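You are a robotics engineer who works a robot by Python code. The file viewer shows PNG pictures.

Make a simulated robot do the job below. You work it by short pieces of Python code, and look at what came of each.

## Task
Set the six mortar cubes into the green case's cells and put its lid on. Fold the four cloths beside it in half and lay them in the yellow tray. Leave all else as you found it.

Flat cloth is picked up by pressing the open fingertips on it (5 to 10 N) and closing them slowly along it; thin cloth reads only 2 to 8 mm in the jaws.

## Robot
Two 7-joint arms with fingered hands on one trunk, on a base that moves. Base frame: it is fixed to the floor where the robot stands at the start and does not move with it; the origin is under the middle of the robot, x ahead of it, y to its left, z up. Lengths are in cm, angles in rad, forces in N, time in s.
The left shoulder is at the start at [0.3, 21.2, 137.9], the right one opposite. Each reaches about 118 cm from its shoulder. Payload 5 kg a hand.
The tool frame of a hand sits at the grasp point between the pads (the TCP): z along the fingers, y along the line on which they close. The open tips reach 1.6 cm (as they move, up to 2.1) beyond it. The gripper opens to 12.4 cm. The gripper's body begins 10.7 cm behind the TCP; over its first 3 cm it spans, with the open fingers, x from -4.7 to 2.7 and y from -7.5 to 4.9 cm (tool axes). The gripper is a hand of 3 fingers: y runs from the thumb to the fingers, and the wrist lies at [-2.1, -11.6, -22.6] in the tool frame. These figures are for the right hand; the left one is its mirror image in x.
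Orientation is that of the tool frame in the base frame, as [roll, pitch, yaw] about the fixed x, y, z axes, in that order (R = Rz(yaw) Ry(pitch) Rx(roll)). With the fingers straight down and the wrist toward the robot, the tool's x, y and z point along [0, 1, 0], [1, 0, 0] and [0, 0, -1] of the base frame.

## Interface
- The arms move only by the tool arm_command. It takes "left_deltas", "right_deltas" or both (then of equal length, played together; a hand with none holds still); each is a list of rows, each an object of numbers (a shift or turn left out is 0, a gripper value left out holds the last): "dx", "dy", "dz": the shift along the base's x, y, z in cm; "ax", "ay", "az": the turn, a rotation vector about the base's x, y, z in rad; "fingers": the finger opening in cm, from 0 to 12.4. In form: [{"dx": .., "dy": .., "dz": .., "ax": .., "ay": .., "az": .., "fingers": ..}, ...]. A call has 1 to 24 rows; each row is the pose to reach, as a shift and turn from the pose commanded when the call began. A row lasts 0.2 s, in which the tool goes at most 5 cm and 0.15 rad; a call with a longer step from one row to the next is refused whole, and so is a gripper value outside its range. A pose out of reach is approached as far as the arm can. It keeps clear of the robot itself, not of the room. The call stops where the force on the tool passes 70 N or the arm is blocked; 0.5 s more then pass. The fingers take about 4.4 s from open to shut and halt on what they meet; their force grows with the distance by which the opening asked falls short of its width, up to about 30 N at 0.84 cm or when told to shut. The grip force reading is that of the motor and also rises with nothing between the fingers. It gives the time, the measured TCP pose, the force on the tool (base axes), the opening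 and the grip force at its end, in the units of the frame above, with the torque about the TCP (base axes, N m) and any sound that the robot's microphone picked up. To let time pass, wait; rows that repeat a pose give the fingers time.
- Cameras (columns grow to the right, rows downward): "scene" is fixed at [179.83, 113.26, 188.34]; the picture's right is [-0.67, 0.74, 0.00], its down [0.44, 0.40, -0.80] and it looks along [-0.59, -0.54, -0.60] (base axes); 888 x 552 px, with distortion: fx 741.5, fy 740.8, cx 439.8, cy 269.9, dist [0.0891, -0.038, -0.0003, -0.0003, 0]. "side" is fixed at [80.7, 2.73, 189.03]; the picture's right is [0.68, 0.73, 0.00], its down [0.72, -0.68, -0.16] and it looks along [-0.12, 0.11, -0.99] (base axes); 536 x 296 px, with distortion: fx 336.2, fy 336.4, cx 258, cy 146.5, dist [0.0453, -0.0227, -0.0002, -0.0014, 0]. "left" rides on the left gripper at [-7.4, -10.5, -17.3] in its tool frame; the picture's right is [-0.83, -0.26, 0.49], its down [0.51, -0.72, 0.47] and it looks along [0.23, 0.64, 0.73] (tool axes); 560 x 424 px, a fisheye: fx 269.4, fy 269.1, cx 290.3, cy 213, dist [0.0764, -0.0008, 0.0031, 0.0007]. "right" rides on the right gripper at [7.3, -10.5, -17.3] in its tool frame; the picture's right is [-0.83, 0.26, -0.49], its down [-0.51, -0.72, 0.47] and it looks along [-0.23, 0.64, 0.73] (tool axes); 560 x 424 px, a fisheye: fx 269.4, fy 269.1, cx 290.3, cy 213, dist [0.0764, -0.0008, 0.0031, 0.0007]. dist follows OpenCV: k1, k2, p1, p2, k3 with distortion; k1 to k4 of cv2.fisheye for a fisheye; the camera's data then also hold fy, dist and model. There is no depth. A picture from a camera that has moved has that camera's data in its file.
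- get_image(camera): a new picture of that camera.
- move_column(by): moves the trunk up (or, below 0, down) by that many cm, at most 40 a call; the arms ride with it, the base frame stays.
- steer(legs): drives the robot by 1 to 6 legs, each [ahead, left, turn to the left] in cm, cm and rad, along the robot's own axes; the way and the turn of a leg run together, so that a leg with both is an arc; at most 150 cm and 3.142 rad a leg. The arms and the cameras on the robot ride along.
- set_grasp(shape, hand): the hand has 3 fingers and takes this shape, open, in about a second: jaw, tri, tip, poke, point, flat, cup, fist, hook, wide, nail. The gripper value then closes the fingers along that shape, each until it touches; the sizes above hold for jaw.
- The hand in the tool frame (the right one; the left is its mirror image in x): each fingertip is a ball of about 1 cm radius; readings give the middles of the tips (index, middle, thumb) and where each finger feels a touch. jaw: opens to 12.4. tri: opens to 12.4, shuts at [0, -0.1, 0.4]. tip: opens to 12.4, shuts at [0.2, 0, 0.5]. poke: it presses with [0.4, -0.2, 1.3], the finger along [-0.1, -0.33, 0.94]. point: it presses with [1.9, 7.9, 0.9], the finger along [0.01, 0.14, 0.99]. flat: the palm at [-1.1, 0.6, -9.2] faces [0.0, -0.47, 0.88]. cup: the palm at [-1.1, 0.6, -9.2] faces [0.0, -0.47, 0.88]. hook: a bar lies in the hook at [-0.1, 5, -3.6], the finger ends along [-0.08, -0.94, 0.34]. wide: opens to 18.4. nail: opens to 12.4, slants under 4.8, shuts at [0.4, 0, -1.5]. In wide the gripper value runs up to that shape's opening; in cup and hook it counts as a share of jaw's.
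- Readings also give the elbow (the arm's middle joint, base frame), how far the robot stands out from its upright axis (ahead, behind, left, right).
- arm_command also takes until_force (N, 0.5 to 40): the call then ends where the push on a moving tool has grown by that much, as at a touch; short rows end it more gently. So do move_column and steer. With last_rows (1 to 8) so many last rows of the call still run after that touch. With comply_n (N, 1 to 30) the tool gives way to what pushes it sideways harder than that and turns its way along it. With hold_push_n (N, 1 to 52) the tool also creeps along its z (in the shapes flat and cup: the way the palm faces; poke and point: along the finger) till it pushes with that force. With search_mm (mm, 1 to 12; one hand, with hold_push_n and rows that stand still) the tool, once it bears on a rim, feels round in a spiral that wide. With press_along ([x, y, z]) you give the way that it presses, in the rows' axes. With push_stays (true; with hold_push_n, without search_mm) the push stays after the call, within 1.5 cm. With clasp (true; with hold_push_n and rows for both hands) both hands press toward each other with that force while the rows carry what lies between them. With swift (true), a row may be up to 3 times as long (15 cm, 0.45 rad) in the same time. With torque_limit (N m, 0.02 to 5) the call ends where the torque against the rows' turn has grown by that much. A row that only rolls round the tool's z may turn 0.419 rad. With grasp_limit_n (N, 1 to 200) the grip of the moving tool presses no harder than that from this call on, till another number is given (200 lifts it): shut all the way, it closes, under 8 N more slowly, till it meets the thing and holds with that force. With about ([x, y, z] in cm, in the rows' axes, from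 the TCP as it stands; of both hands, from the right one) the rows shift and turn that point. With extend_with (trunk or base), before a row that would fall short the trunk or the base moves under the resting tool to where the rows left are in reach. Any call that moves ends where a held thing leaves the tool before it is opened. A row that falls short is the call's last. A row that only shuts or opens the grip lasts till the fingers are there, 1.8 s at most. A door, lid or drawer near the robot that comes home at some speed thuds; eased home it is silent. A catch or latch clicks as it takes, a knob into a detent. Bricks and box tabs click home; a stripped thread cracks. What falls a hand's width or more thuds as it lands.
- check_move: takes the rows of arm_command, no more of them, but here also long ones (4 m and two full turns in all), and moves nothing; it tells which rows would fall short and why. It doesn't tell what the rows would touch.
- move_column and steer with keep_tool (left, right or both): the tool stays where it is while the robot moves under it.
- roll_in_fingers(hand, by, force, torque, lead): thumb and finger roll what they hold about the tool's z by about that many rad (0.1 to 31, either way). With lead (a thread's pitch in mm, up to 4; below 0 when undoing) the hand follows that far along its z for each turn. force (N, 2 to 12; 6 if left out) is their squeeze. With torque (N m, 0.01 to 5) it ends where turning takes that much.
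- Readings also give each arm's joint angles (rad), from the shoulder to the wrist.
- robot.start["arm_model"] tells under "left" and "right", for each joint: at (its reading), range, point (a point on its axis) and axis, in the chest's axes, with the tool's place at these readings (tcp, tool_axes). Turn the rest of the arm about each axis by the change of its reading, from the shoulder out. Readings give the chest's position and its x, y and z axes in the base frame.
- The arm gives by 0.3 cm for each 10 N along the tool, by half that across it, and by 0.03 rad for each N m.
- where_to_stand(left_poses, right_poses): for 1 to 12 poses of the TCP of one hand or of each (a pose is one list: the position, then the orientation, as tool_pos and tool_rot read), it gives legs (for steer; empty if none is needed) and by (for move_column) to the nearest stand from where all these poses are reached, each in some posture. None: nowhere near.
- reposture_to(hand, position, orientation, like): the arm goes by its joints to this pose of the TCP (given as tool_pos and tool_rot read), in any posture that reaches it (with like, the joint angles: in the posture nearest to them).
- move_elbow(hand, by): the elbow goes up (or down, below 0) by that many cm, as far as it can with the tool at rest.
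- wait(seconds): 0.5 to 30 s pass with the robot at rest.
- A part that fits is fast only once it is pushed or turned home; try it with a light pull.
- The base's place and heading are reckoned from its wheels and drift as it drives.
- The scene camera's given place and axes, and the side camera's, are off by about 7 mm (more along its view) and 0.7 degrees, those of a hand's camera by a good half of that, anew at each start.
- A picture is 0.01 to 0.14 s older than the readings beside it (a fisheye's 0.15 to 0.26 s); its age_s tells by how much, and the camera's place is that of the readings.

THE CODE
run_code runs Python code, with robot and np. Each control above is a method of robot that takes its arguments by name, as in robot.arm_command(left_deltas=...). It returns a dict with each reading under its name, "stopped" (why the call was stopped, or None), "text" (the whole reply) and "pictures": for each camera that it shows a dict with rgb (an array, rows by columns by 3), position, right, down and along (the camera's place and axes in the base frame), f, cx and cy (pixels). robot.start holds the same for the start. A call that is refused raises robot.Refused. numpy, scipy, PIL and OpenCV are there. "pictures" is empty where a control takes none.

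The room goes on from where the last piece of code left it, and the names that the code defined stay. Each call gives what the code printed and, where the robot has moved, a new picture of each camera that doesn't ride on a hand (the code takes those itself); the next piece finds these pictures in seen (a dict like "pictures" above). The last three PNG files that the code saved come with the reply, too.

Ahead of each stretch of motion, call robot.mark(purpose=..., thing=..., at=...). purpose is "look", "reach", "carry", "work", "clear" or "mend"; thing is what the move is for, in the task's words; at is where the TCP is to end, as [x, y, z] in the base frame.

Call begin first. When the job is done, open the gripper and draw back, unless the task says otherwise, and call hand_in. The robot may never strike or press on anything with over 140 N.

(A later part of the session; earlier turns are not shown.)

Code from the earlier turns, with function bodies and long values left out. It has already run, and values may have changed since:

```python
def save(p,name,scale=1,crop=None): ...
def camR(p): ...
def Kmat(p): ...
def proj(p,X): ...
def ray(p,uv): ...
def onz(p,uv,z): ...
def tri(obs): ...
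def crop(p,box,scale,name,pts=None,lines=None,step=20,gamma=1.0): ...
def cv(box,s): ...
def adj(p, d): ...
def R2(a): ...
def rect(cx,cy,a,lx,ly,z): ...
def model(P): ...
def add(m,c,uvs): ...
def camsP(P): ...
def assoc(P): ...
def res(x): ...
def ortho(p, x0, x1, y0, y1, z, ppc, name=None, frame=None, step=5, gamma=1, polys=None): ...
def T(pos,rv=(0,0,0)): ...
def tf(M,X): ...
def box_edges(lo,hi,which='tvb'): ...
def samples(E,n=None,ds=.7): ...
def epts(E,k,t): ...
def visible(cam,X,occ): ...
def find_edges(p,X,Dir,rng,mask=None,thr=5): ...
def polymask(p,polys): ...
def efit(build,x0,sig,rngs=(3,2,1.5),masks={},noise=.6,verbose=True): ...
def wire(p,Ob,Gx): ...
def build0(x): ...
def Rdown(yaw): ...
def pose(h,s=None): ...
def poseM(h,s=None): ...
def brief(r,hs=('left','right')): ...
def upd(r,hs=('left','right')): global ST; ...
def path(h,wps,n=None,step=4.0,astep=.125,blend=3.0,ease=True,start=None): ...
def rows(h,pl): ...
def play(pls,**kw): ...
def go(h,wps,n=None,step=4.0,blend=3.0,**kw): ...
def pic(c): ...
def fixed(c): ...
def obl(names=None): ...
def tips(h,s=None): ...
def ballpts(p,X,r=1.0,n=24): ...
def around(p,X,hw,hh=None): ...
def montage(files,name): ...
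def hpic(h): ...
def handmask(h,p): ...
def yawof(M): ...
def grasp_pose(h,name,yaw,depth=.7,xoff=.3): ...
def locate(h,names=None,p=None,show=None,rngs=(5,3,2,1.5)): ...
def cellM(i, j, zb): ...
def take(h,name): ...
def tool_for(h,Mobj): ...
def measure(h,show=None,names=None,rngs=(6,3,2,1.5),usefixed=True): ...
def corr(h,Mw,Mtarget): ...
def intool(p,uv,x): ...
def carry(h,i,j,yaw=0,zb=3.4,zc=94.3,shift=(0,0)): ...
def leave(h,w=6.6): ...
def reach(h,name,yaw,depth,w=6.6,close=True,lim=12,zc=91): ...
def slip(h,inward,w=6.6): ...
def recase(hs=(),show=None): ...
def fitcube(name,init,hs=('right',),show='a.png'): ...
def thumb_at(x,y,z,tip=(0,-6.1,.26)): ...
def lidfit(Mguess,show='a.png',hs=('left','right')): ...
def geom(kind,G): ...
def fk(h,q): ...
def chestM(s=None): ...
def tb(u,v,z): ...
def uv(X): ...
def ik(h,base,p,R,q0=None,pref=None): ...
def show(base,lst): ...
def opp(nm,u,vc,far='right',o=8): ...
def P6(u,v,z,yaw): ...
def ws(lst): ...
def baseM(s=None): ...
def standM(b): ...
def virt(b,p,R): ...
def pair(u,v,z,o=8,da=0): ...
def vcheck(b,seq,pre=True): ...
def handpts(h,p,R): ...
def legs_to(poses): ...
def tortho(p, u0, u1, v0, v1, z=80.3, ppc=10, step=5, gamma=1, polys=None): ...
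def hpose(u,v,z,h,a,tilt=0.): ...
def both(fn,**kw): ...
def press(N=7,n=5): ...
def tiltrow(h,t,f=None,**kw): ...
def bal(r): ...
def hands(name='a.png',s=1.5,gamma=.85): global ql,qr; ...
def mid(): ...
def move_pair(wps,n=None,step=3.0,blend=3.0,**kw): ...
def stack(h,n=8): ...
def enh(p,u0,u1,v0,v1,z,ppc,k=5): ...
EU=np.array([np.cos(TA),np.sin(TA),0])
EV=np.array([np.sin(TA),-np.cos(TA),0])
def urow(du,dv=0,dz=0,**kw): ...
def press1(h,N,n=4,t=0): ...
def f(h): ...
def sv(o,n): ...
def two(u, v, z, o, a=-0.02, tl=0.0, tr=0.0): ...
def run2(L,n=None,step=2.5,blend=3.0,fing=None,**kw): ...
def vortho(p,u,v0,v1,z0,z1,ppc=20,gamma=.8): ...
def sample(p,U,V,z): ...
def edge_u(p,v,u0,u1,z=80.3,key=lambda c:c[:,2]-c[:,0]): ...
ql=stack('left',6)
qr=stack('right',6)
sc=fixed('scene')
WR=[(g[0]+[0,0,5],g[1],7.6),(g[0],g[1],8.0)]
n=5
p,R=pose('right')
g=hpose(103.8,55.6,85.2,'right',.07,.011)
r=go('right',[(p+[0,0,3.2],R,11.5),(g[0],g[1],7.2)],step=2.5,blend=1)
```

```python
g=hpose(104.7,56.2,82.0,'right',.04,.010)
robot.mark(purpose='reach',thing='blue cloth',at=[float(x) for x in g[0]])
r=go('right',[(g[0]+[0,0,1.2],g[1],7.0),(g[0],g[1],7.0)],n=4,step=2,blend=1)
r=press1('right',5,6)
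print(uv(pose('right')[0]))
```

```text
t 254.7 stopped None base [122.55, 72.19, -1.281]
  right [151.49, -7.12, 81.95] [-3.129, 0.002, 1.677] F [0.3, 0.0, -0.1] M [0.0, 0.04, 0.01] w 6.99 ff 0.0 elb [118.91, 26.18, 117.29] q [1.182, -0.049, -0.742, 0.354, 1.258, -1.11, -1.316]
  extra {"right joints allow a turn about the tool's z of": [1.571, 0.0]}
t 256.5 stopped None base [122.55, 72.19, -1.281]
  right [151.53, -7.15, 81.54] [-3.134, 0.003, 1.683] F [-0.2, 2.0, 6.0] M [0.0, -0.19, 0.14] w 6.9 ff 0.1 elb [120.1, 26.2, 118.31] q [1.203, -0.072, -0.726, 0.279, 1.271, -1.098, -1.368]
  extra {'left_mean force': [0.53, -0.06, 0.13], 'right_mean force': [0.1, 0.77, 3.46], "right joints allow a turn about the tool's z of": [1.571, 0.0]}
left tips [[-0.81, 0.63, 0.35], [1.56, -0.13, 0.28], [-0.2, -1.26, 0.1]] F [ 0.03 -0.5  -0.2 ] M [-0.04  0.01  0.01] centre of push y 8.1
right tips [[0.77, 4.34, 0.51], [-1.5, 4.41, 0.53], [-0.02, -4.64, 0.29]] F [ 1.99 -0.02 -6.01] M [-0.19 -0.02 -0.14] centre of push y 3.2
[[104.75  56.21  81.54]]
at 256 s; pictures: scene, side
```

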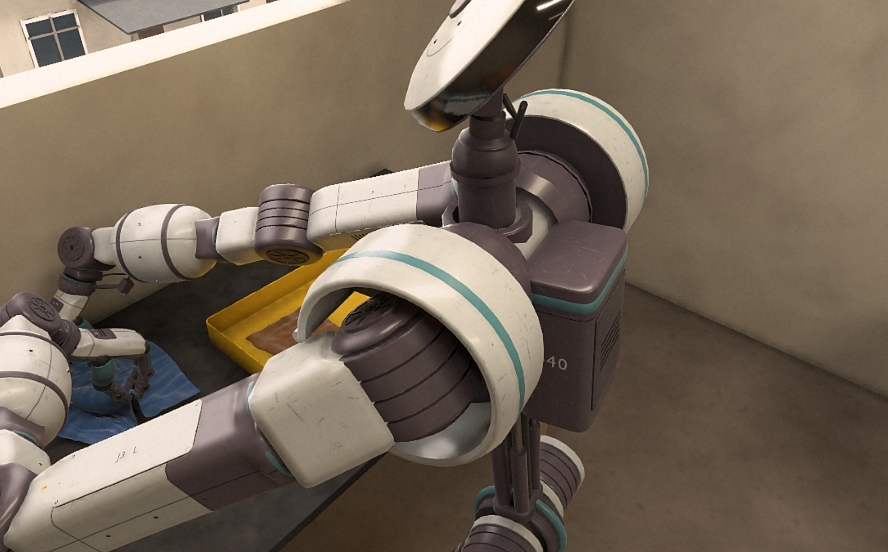

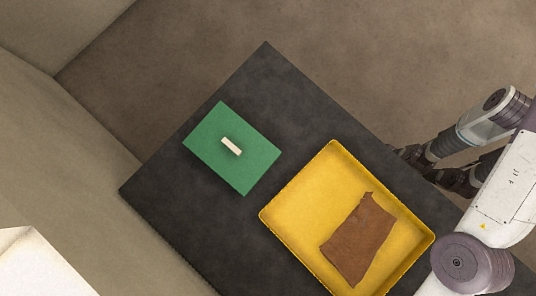

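```python
r=press1('right',6,3,-.006)
robot.mark(purpose='work',thing='blue cloth',at=[float(x) for x in pose('right')[0]])
r=robot.arm_command(right_deltas=[{'fingers':0}]*2,hold_push_n=5.5);upd(r,('right',));bal(r)
hands()
sv(tortho(ql,82,122,30,66,z=80.3,ppc=20,gamma=.8),'t1.png');sv(tortho(qr,82,122,30,66,z=80.3,ppc=20,gamma=.8),'t2.png');montage(['t1.png','t2.png'],'b.png')
print(uv(pose('right')[0]))
```

```text
t 257.4 stopped None base [122.55, 72.19, -1.281]
  right [151.53, -7.12, 81.56] [-3.14, 0.005, 1.675] F [-0.9, 1.3, 5.9] M [-0.08, -0.06, 0.05] w 6.91 ff 0.0 elb [119.18, 26.21, 117.4] q [1.183, -0.056, -0.73, 0.33, 1.265, -1.098, -1.34]
  extra {'left_mean force': [0.38, 0.27, 0.18], 'right_mean force': [-0.25, 1.07, 6.46], "right joints allow a turn about the tool's z of": [1.571, 0.0]}
left tips [[-0.81, 0.63, 0.35], [1.56, -0.13, 0.28], [-0.2, -1.26, 0.1]] F [-0.18 -0.31 -0.2 ] M [-0.02  0.05 -0.01] centre of push y 4.5
right tips [[0.77, 4.34, 0.51], [-1.69, 4.41, 0.55], [-0.02, -4.46, 0.4]] F [ 1.36 -0.77 -5.91] M [-0.05 -0.09 -0.05] centre of push y 0.9
t 261.1 stopped None base [122.55, 72.19, -1.281]
  right [151.5, -7.22, 81.35] [-3.138, 0.003, 1.674] F [1.6, 0.2, 2.9] M [0.04, 0.11, 0.04] w 1.02 ff 20.1 elb [119.7, 26.2, 117.81] q [1.192, -0.065, -0.728, 0.3, 1.267, -1.093, -1.353]
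  extra {'left_mean force': [0.47, 0.37, 0.11], 'right_mean force': [2.1, 0.07, 4.94], "right joints allow a turn about the tool's z of": [1.571, 0.0]}
left tips [[-0.81, 0.63, 0.35], [1.56, -0.13, 0.28], [-0.2, -1.26, 0.1]] F [-0.47 -0.53 -0.31] M [-0.06  0.08 -0.03] centre of push y 12.8
right tips [[0.5, -0.16, 0.31], [-1.47, 1.79, 0.25], [-0.3, -1.28, 0.05]] F [ 0.03  1.6  -2.91] M [ 0.11  0.05 -0.04] centre of push y -3.6
[[104.72  56.27  81.35]]
at 261 s; pictures: scene, side, a.png, b.png
```

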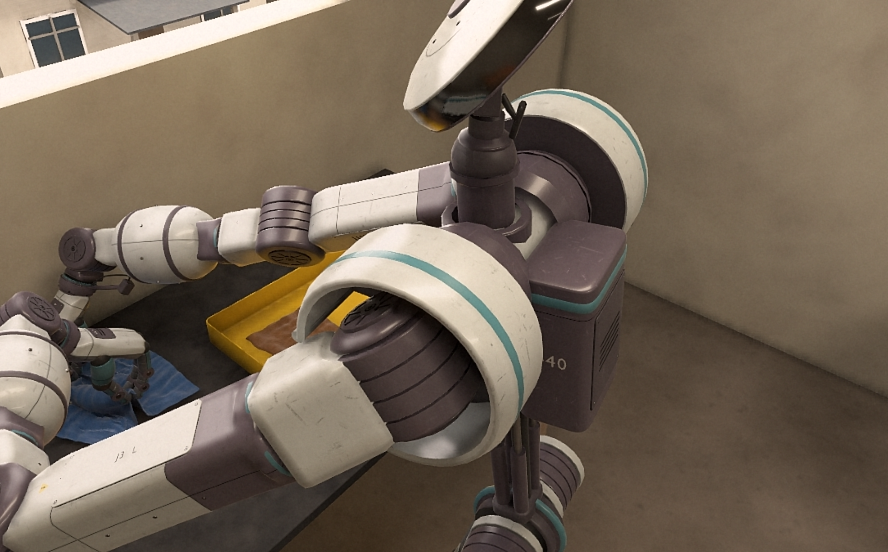

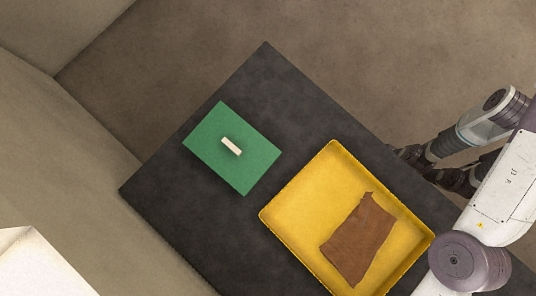

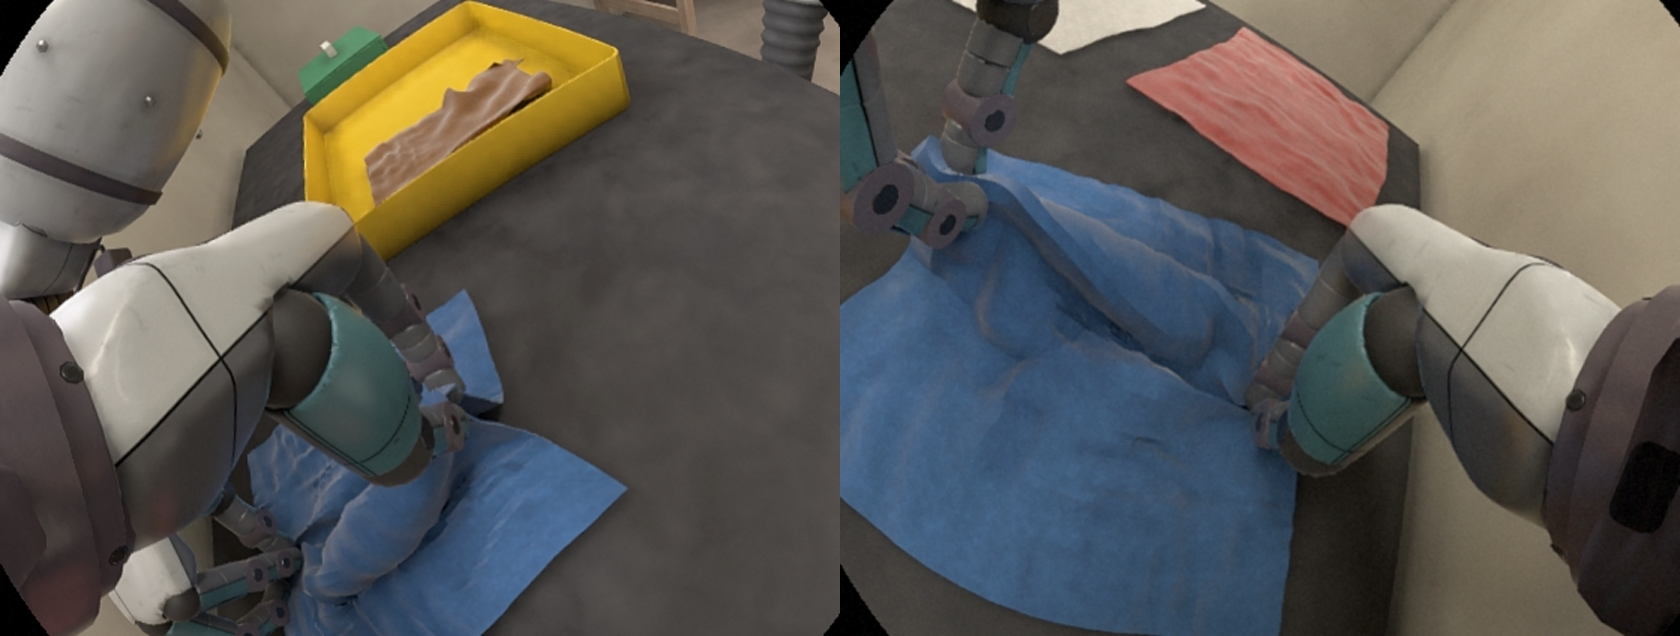

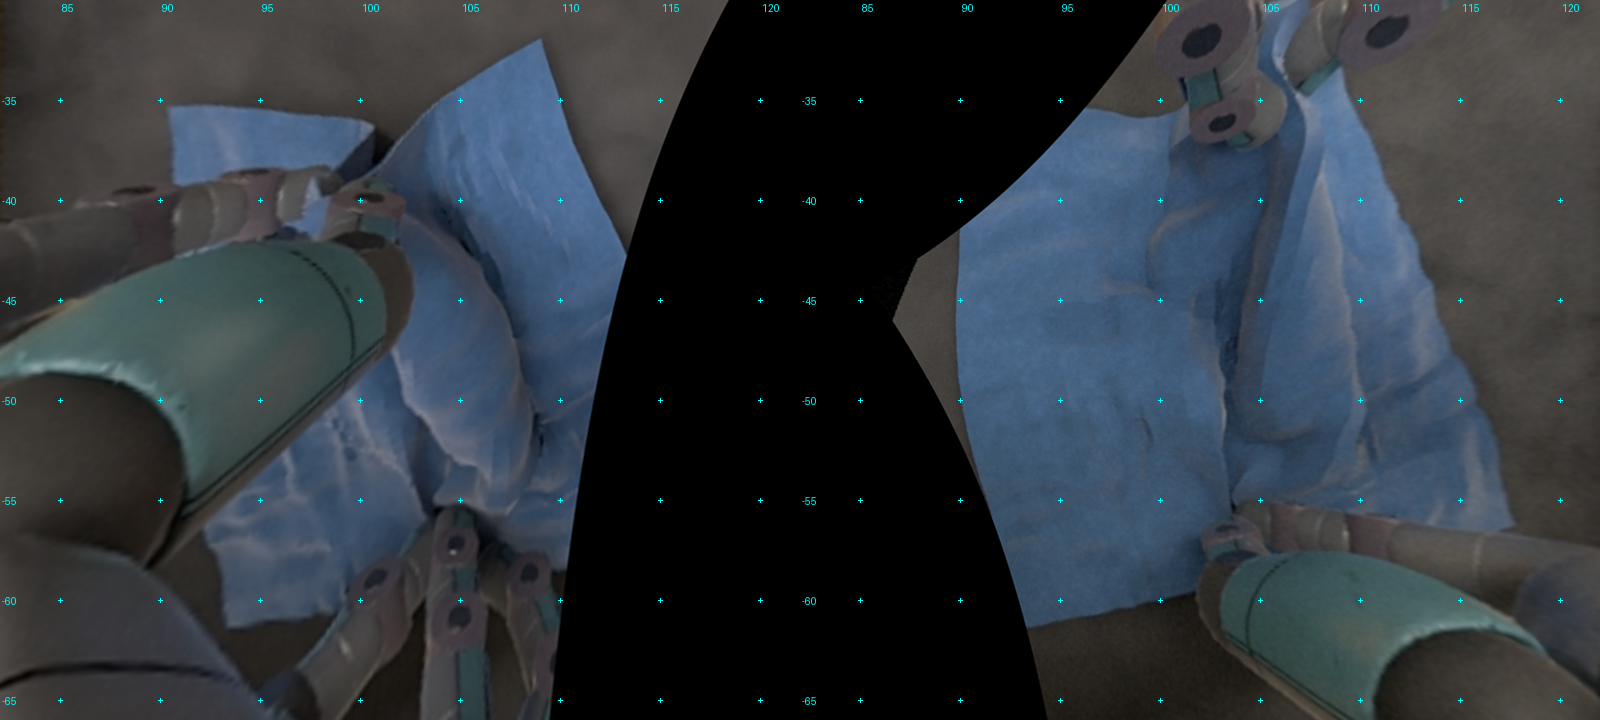

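```python
robot.mark(purpose='mend',thing='blue cloth',at=[float(x) for x in tb(105.8,56,81.6)])
p,R=pose('right');g=hpose(105.8,55.9,82.0,'right',.04,.006)
r=play({'right':[(p+[0,0,.8],R,None),(p+.5*EU+[0,0,.9],R,1.8),(g[0]+[0,0,.3],g[1],3.2),(g[0]+[0,0,.3],g[1],3.2),(g[0]+[0,0,.3],g[1],3.2),(g[0],g[1],3.2)]})
r=press1('right',4,6)
hands()
sv(tortho(ql,86,122,44,66,z=80.3,ppc=22,gamma=.7),'t1.png');sv(tortho(qr,86,122,44,66,z=80.3,ppc=22,gamma=.7),'t2.png');montage(['t1.png','t2.png'],'b.png')
print(uv(pose('right')[0]))
```

```text
t 263.0 stopped None base [122.55, 72.19, -1.281]
  right [152.49, -6.78, 81.8] [-3.136, 0.002, 1.676] F [0.3, -0.2, -0.2] M [0.03, 0.03, 0.03] w 3.1 ff 0.0 elb [119.8, 26.2, 118.2] q [1.203, -0.061, -0.841, 0.309, 1.368, -1.077, -1.328]
  extra {"right joints allow a turn about the tool's z of": [1.396, 0.0]}
t 264.7 stopped None base [122.55, 72.19, -1.281]
  right [152.52, -6.73, 81.59] [-3.135, 0.002, 1.675] F [0.4, 0.0, 1.7] M [-0.06, 0.1, 0.01] w 3.25 ff 0.1 elb [120.28, 26.29, 118.41] q [1.208, -0.072, -0.836, 0.284, 1.368, -1.073, -1.342]
  extra {'left_mean force': [0.3, 0.07, -0.1], 'right_mean force': [0.16, -0.16, 3.31], "right joints allow a turn about the tool's z of": [1.396, 0.0]}
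left tips [[-0.81, 0.63, 0.35], [1.56, -0.13, 0.28], [-0.2, -1.26, 0.1]] F [ 0.02 -0.4  -0.  ] M [-0.07 -0.    0.01] centre of push y 14.0
right tips [[0.89, 2.68, 0.53], [-1.58, 2.67, 0.46], [-0.02, -2.65, 0.28]] F [-0.05  0.39 -1.7 ] M [ 0.11 -0.05 -0.01] centre of push y -6.2
[[105.76  55.85  81.59]]
at 265 s; pictures: scene, side, a.png, b.png
```

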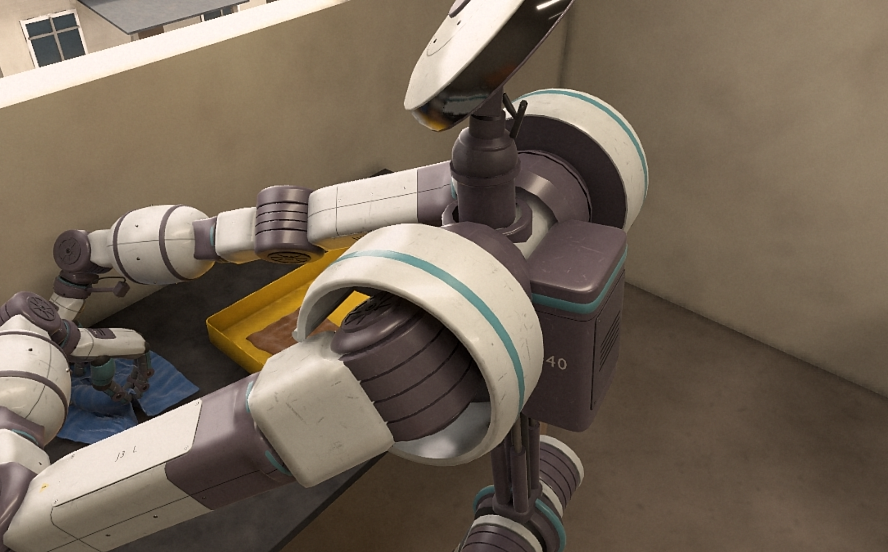

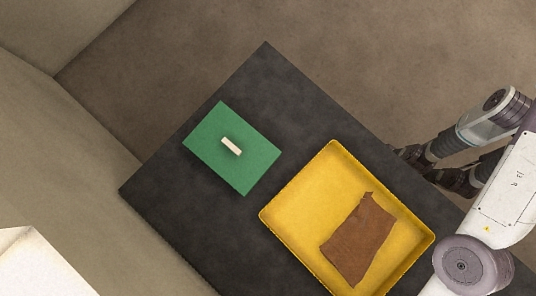

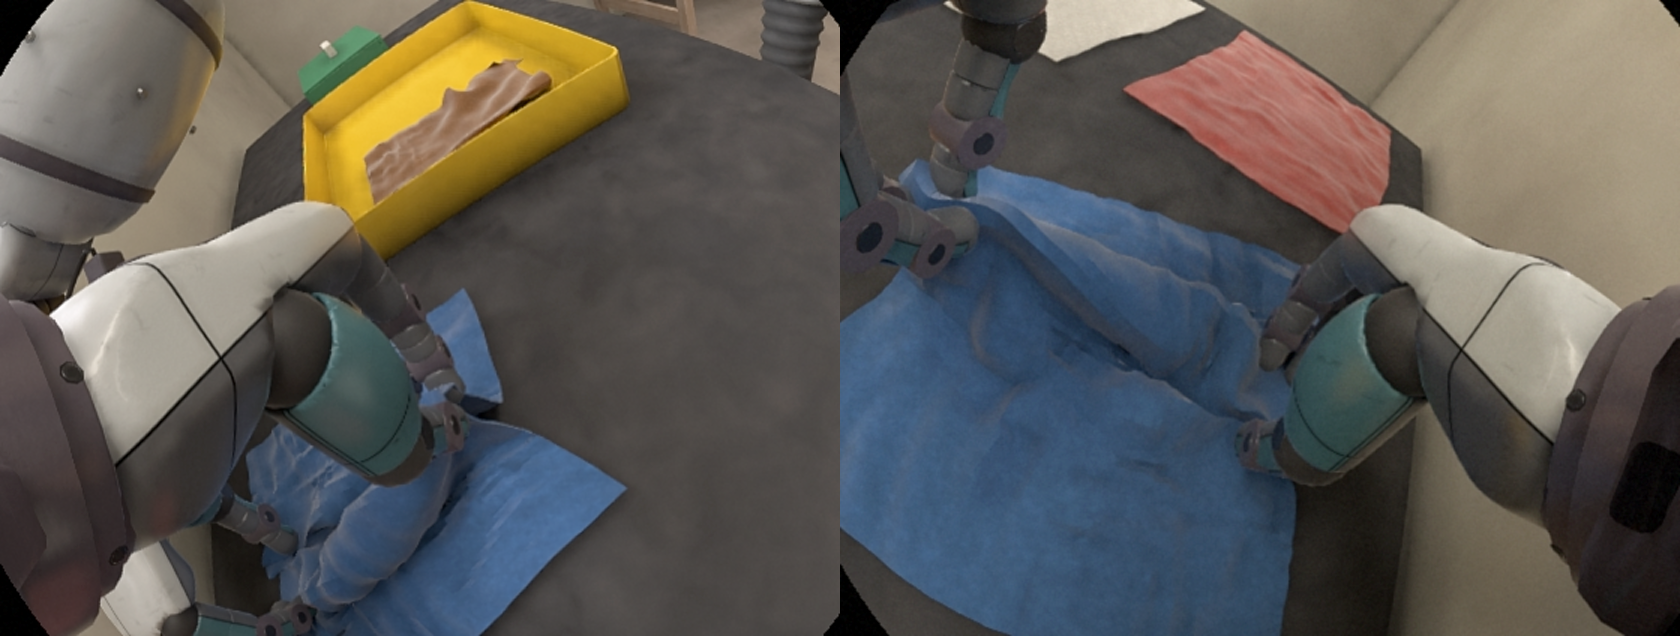

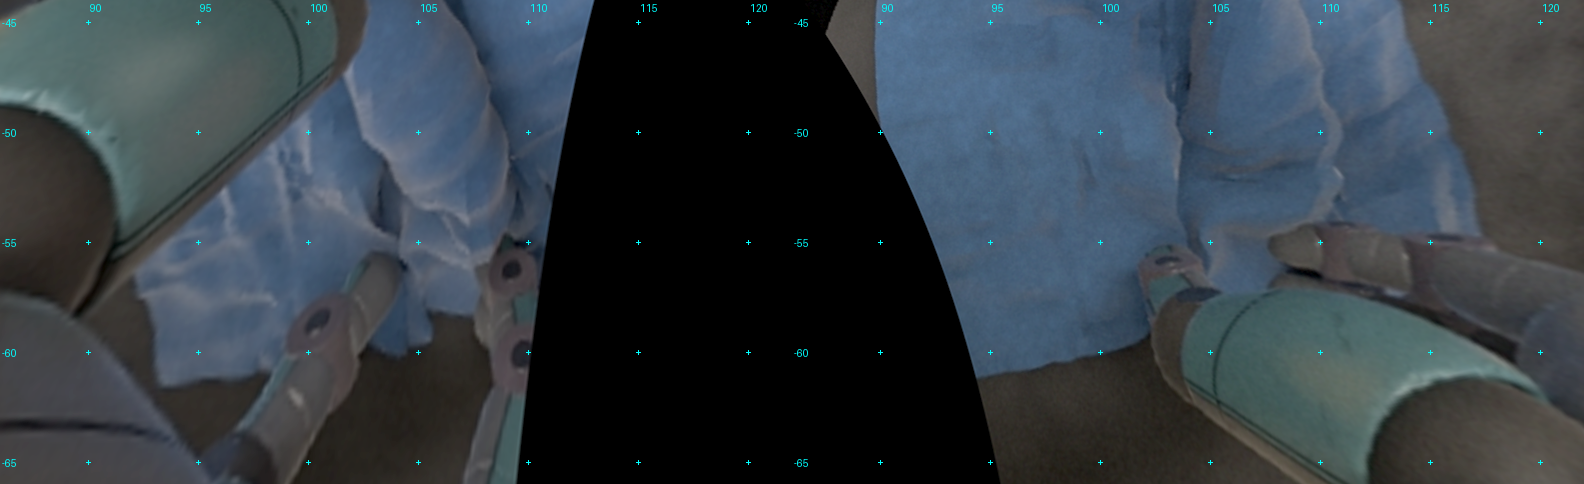

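```python
r=press1('right',5,4,.008)
robot.mark(purpose='work',thing='blue cloth',at=[float(x) for x in pose('right')[0]])
r=robot.arm_command(right_deltas=[{'fingers':0}]*2,hold_push_n=5);upd(r,('right',));bal(r)
hands()
sv(tortho(ql,86,122,44,66,z=80.3,ppc=22,gamma=.7),'t1.png');sv(tortho(qr,86,122,44,66,z=80.3,ppc=22,gamma=.7),'t2.png');montage(['t1.png','t2.png'],'b.png')
print(uv(pose('right')[0]))
```

```text
t 266.0 stopped None base [122.56, 72.19, -1.281]
  right [152.53, -6.72, 81.6] [-3.124, -0.004, 1.677] F [0.5, 0.0, 5.8] M [0.0, 0.16, 0.07] w 3.1 ff 0.1 elb [122.12, 26.4, 120.01] q [1.239, -0.108, -0.829, 0.19, 1.377, -1.073, -1.388]
  extra {'left_mean force': [0.47, 0.08, -0.16], 'right_mean force': [0.38, -0.99, 5.79], "right joints allow a turn about the tool's z of": [1.396, 0.0]}
left tips [[-0.81, 0.63, 0.35], [1.56, -0.13, 0.28], [-0.2, -1.26, 0.1]] F [-0.39 -0.12  0.1 ] M [-0.02  0.07 -0.04] centre of push y 4.7
right tips [[0.89, 2.68, 0.53], [-1.58, 2.67, 0.46], [0.06, -2.71, 0.44]] F [-0.03  0.4  -5.81] M [ 0.16  0.02 -0.07] centre of push y -2.7
t 268.4 stopped None base [122.55, 72.19, -1.281]
  right [152.47, -6.73, 81.48] [-3.126, -0.002, 1.676] F [-0.6, -0.1, 4.9] M [-0.02, 0.14, 0.02] w 0.37 ff 20.1 elb [121.89, 26.4, 119.78] q [1.234, -0.105, -0.827, 0.195, 1.377, -1.07, -1.388]
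  extra {'left_mean force': [0.28, -0.12, 0.07], 'right_mean force': [-1.06, 0.35, 3.02], "right joints allow a turn about the tool's z of": [1.396, 0.0]}
left tips [[-0.81, 0.63, 0.35], [1.56, -0.13, 0.28], [-0.2, -1.26, 0.1]] F [-0.28 -0.32 -0.  ] M [-0.06  0.05 -0.03] centre of push y 12.5
right tips [[0.78, 0.47, 0.29], [-1.54, 0.21, 0.23], [0.01, -1.42, 0.22]] F [-0.03 -0.68 -4.89] M [ 0.14 -0.01 -0.02] centre of push y -2.9
[[105.71  55.85  81.48]]
at 269 s; pictures: scene, side, a.png, b.png
```

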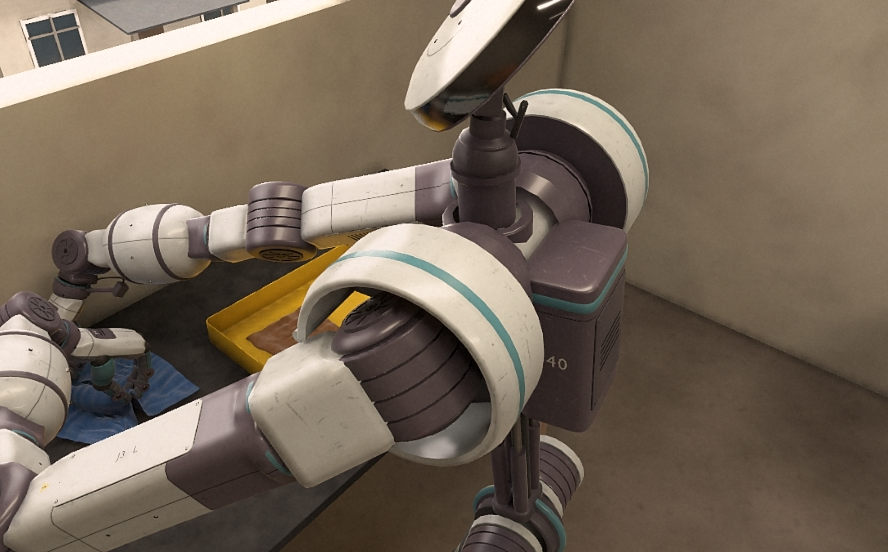

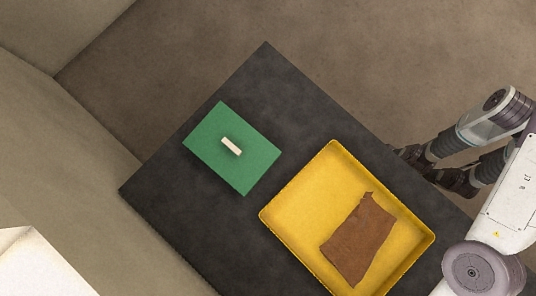

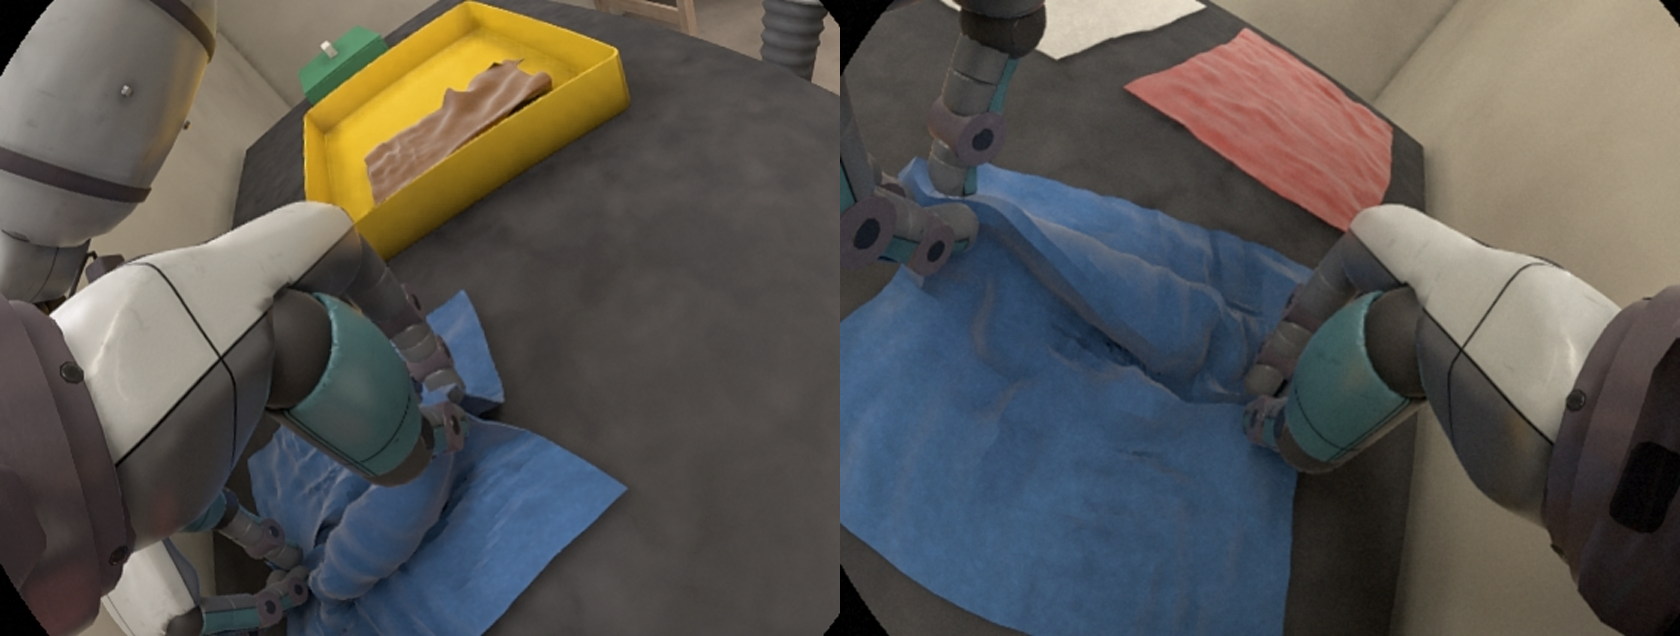

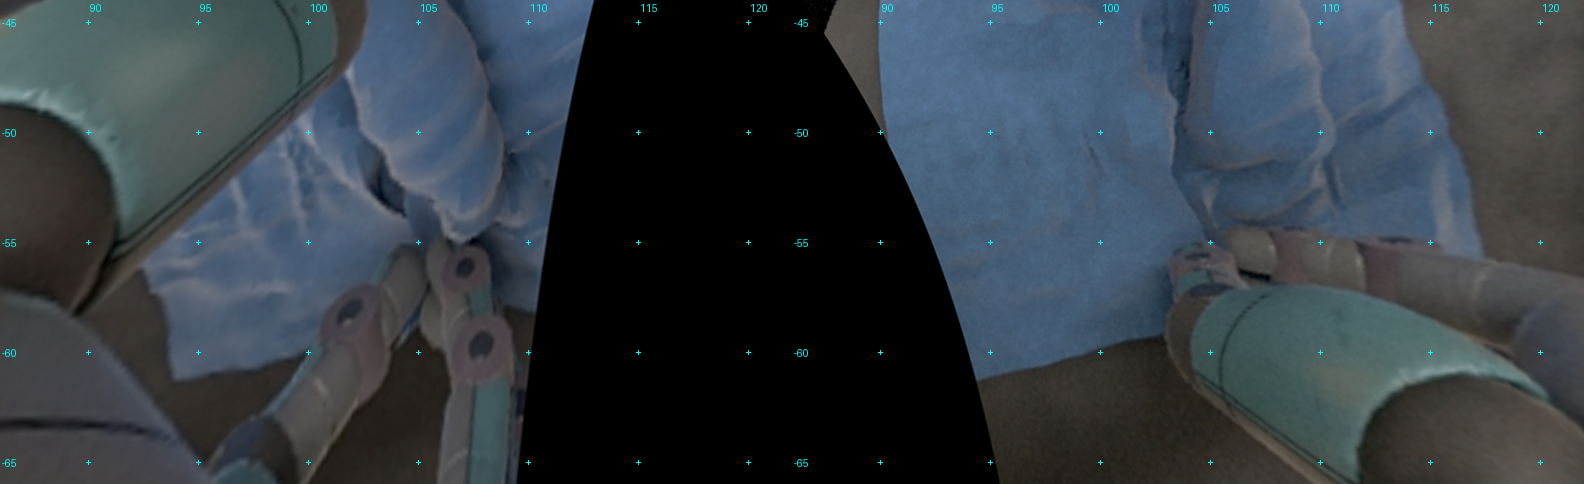

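```python
p,R=pose('right')
robot.mark(purpose='carry',thing='blue cloth',at=[float(x) for x in p+[0,0,3]])
r=go('right',[(p+[0,0,3]-.4*EV,R)],n=5,step=1)
hands()
sv(tortho(ql,86,122,44,66,z=80.3,ppc=22,gamma=.7),'t1.png');sv(tortho(qr,86,122,44,66,z=80.3,ppc=22,gamma=.7),'t2.png');montage(['t1.png','t2.png'],'b.png')
print(uv(pose('right')[0]),r['right_fingertips'])
```

```text
t 270.0 stopped None base [122.55, 72.19, -1.281]
  right [152.51, -6.3, 84.33] [-3.129, -0.002, 1.675] F [0.4, 0.2, -0.5] M [-0.01, 0.01, 0.01] w 0.0 ff 20.0 elb [116.2, 25.39, 116.79] q [1.182, 0.021, -0.939, 0.517, 1.396, -1.1, -1.178]
  extra {"right joints allow a turn about the tool's z of": [1.047, 0.0]}
[[105.78  55.42  84.33]] [[0.94, 0.37, 0.51], [-1.49, -0.14, 0.32], [-0.14, -1.11, 0.21]]
at 270 s; pictures: scene, side, a.png, b.png
```

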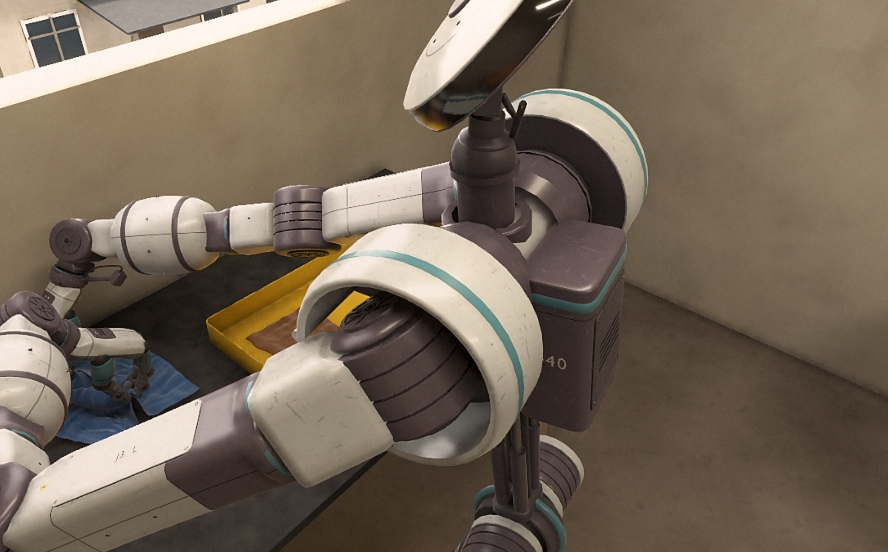

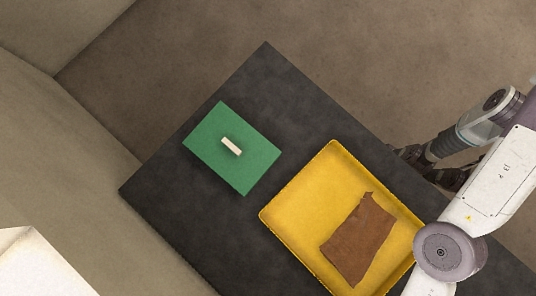

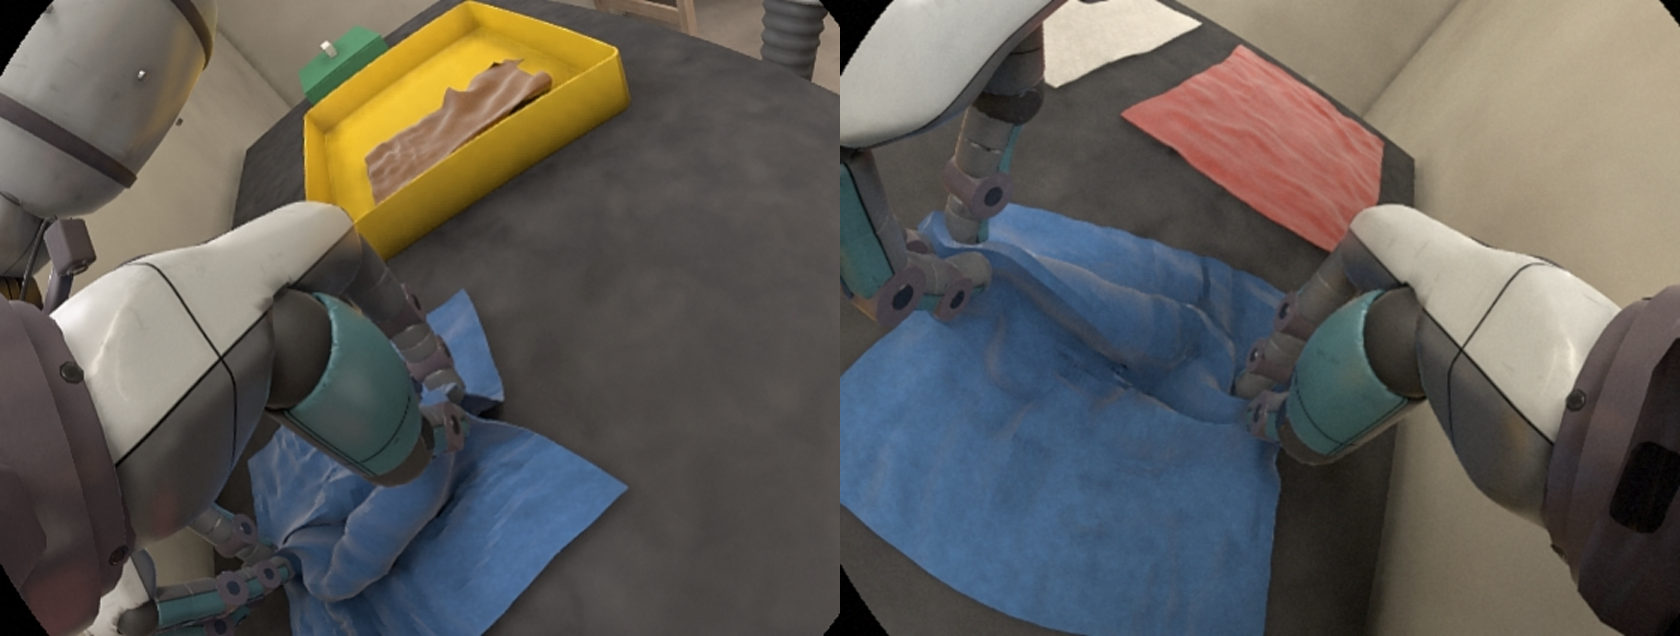

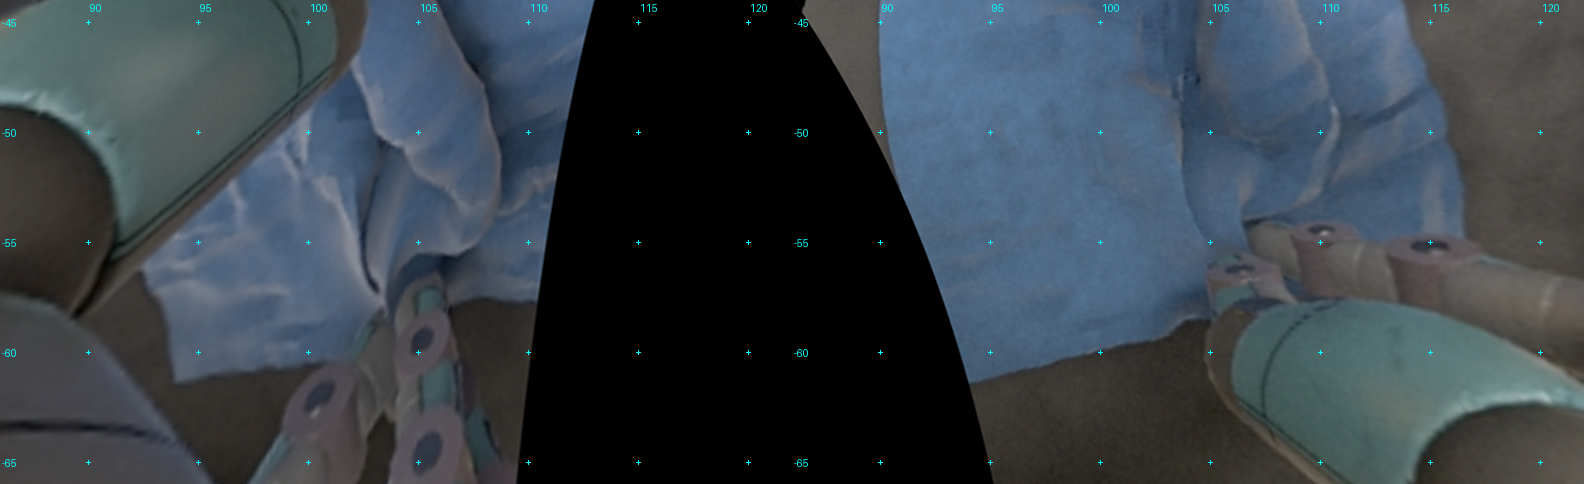

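```python
L=[two(103.4,46.6,89,9.0,.15),two(102,45.5,95,9.2,.06),two(100,44,100.5,9.3,-.02)]
robot.mark(purpose='carry',thing='blue cloth',at=[float(x) for x in L[-1]['left'][0]])
# keep each hand's own heading: only the places follow the pair
for w,a in zip(L,(.0,-.01,-.02)):
    w['left']=(w['left'][0],hpose(0,0,0,'left',a)[1]);w['right']=(w['right'][0],hpose(0,0,0,'right',a+.02)[1])
r=run2(L,step=1.8)
hands()
sc=fixed('scene');crop(sc,(0,230,260,470),4,'b.png',step=0,gamma=.8)
```

```text
t 273.4 stopped None base [122.55, 72.19, -1.281]
  left [145.67, 13.98, 100.9] [3.135, 0.004, -1.529] F [0.2, 0.5, 0.0] M [-0.09, 0.03, 0.03] w 0.42 ff 20.5 elb [178.19, 51.31, 120.39] q [1.197, 0.653, -1.169, 1.606, 1.737, -1.302, -1.012]
  right [146.43, -4.52, 100.44] [3.14, -0.004, 1.639] F [0.8, 0.1, -0.6] M [0.01, 0.07, 0.03] w 0.0 ff 19.8 elb [103.0, 22.59, 117.61] q [1.185, 0.304, -0.922, 1.11, 1.374, -1.272, -0.787]
  extra {"left joints allow a turn about the tool's z of": [2.269, -3.491], "right joints allow a turn about the tool's z of": [2.094, -0.873]}
at 275 s; pictures: scene, side, a.png, b.png
```

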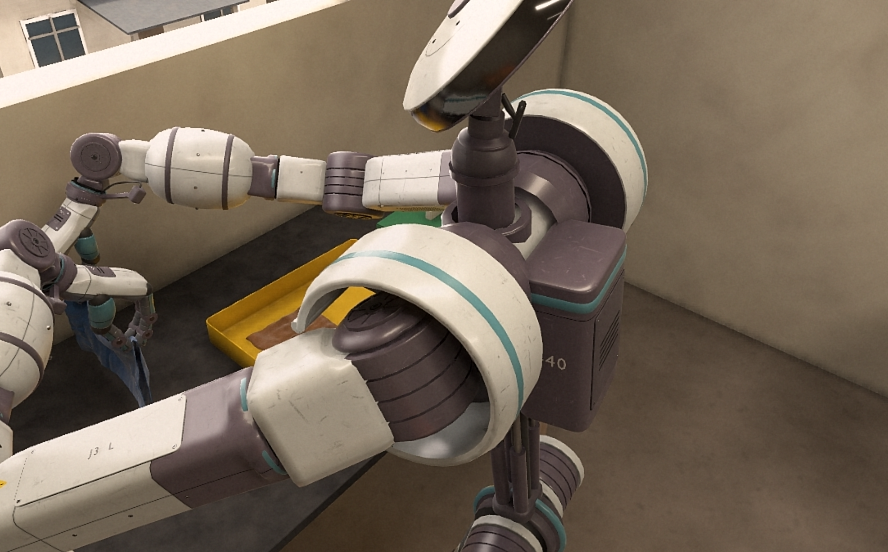

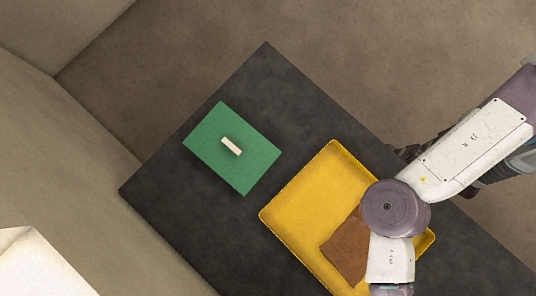

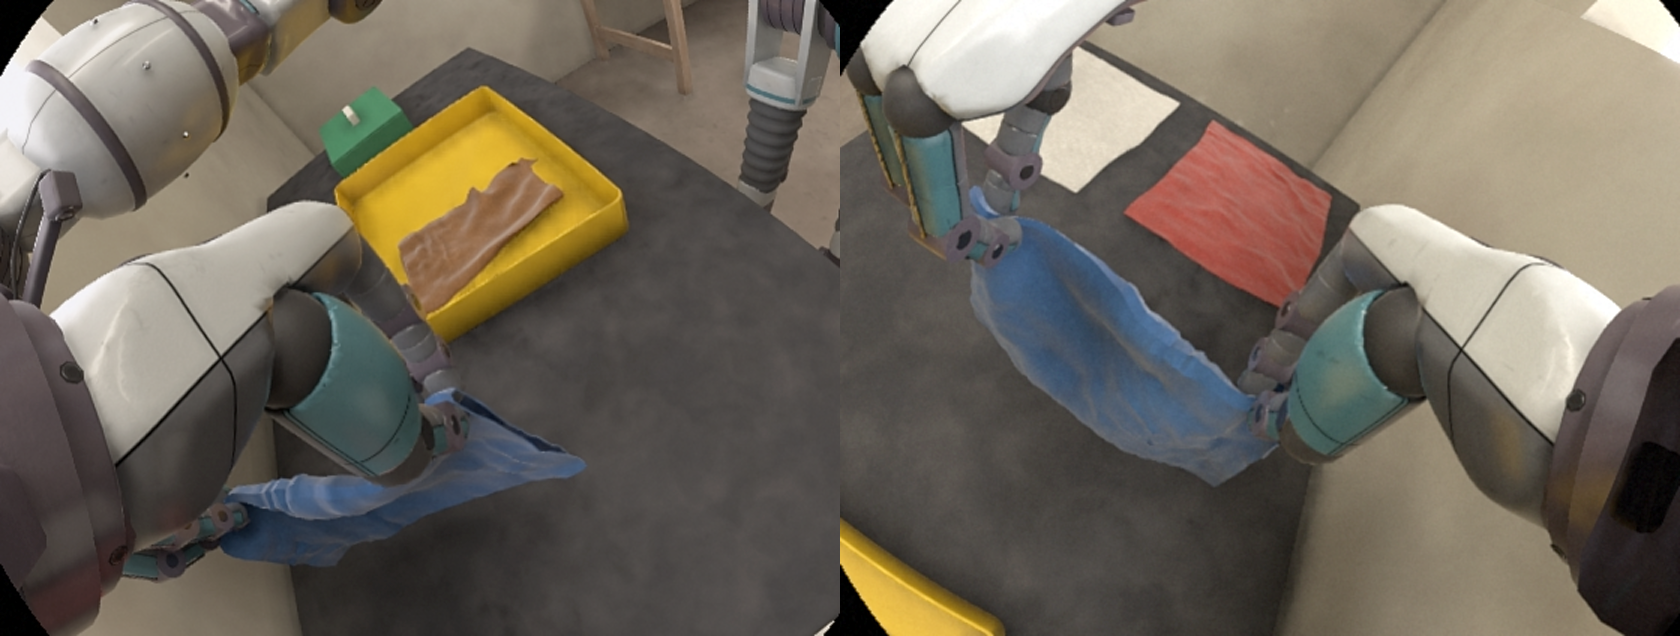

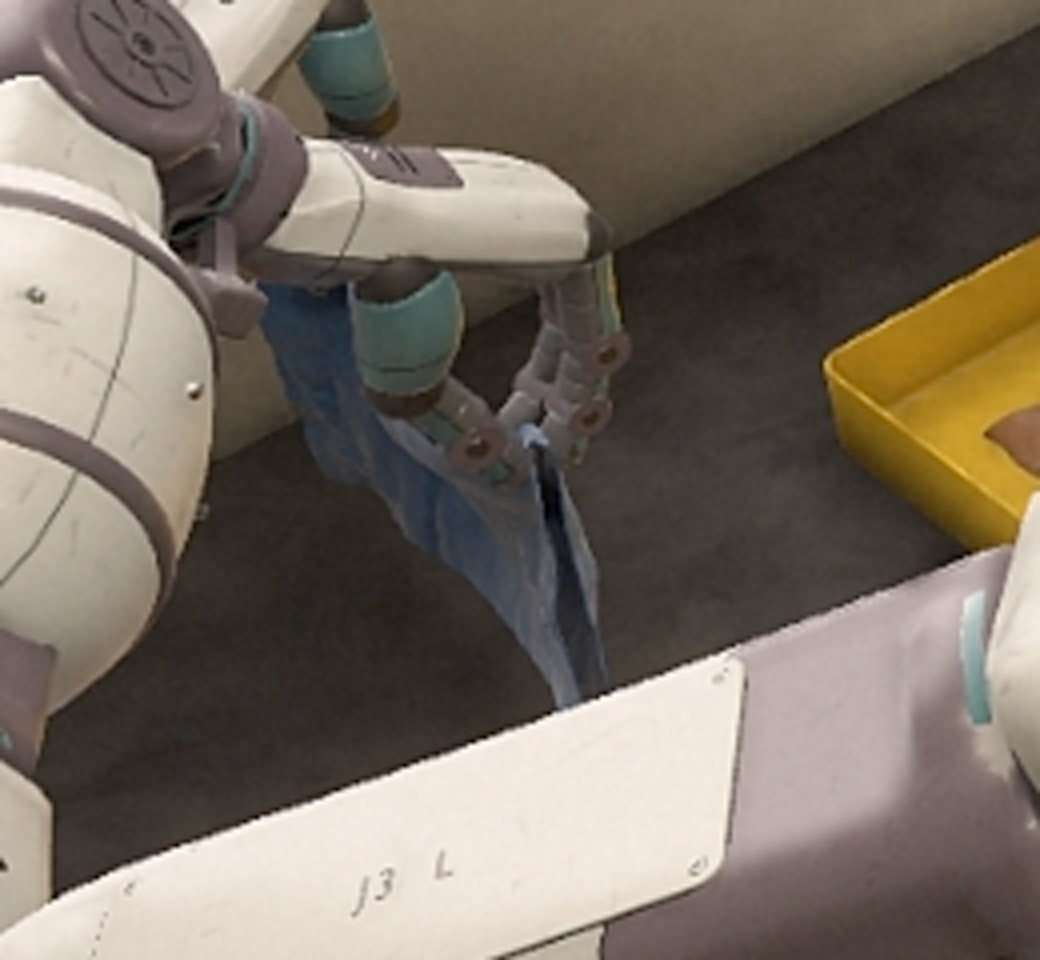

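```python
ql=stack('left',8);qr=stack('right',8)
ql['rgb']=ql['rgb'].astype(np.uint8);qr['rgb']=qr['rgb'].astype(np.uint8)
crop(ql,(140,250,400,390),6,'a.png',step=20,gamma=.7)
crop(qr,(70,110,320,340),5,'b.png',step=20,gamma=.7)
print(uv(pose('left')[0]),uv(pose('right')[0]))
```

```text
[[100.26  34.74 100.9 ]] [[ 99.83  53.25 100.44]]
at 275 s; pictures: a.png, b.png
```

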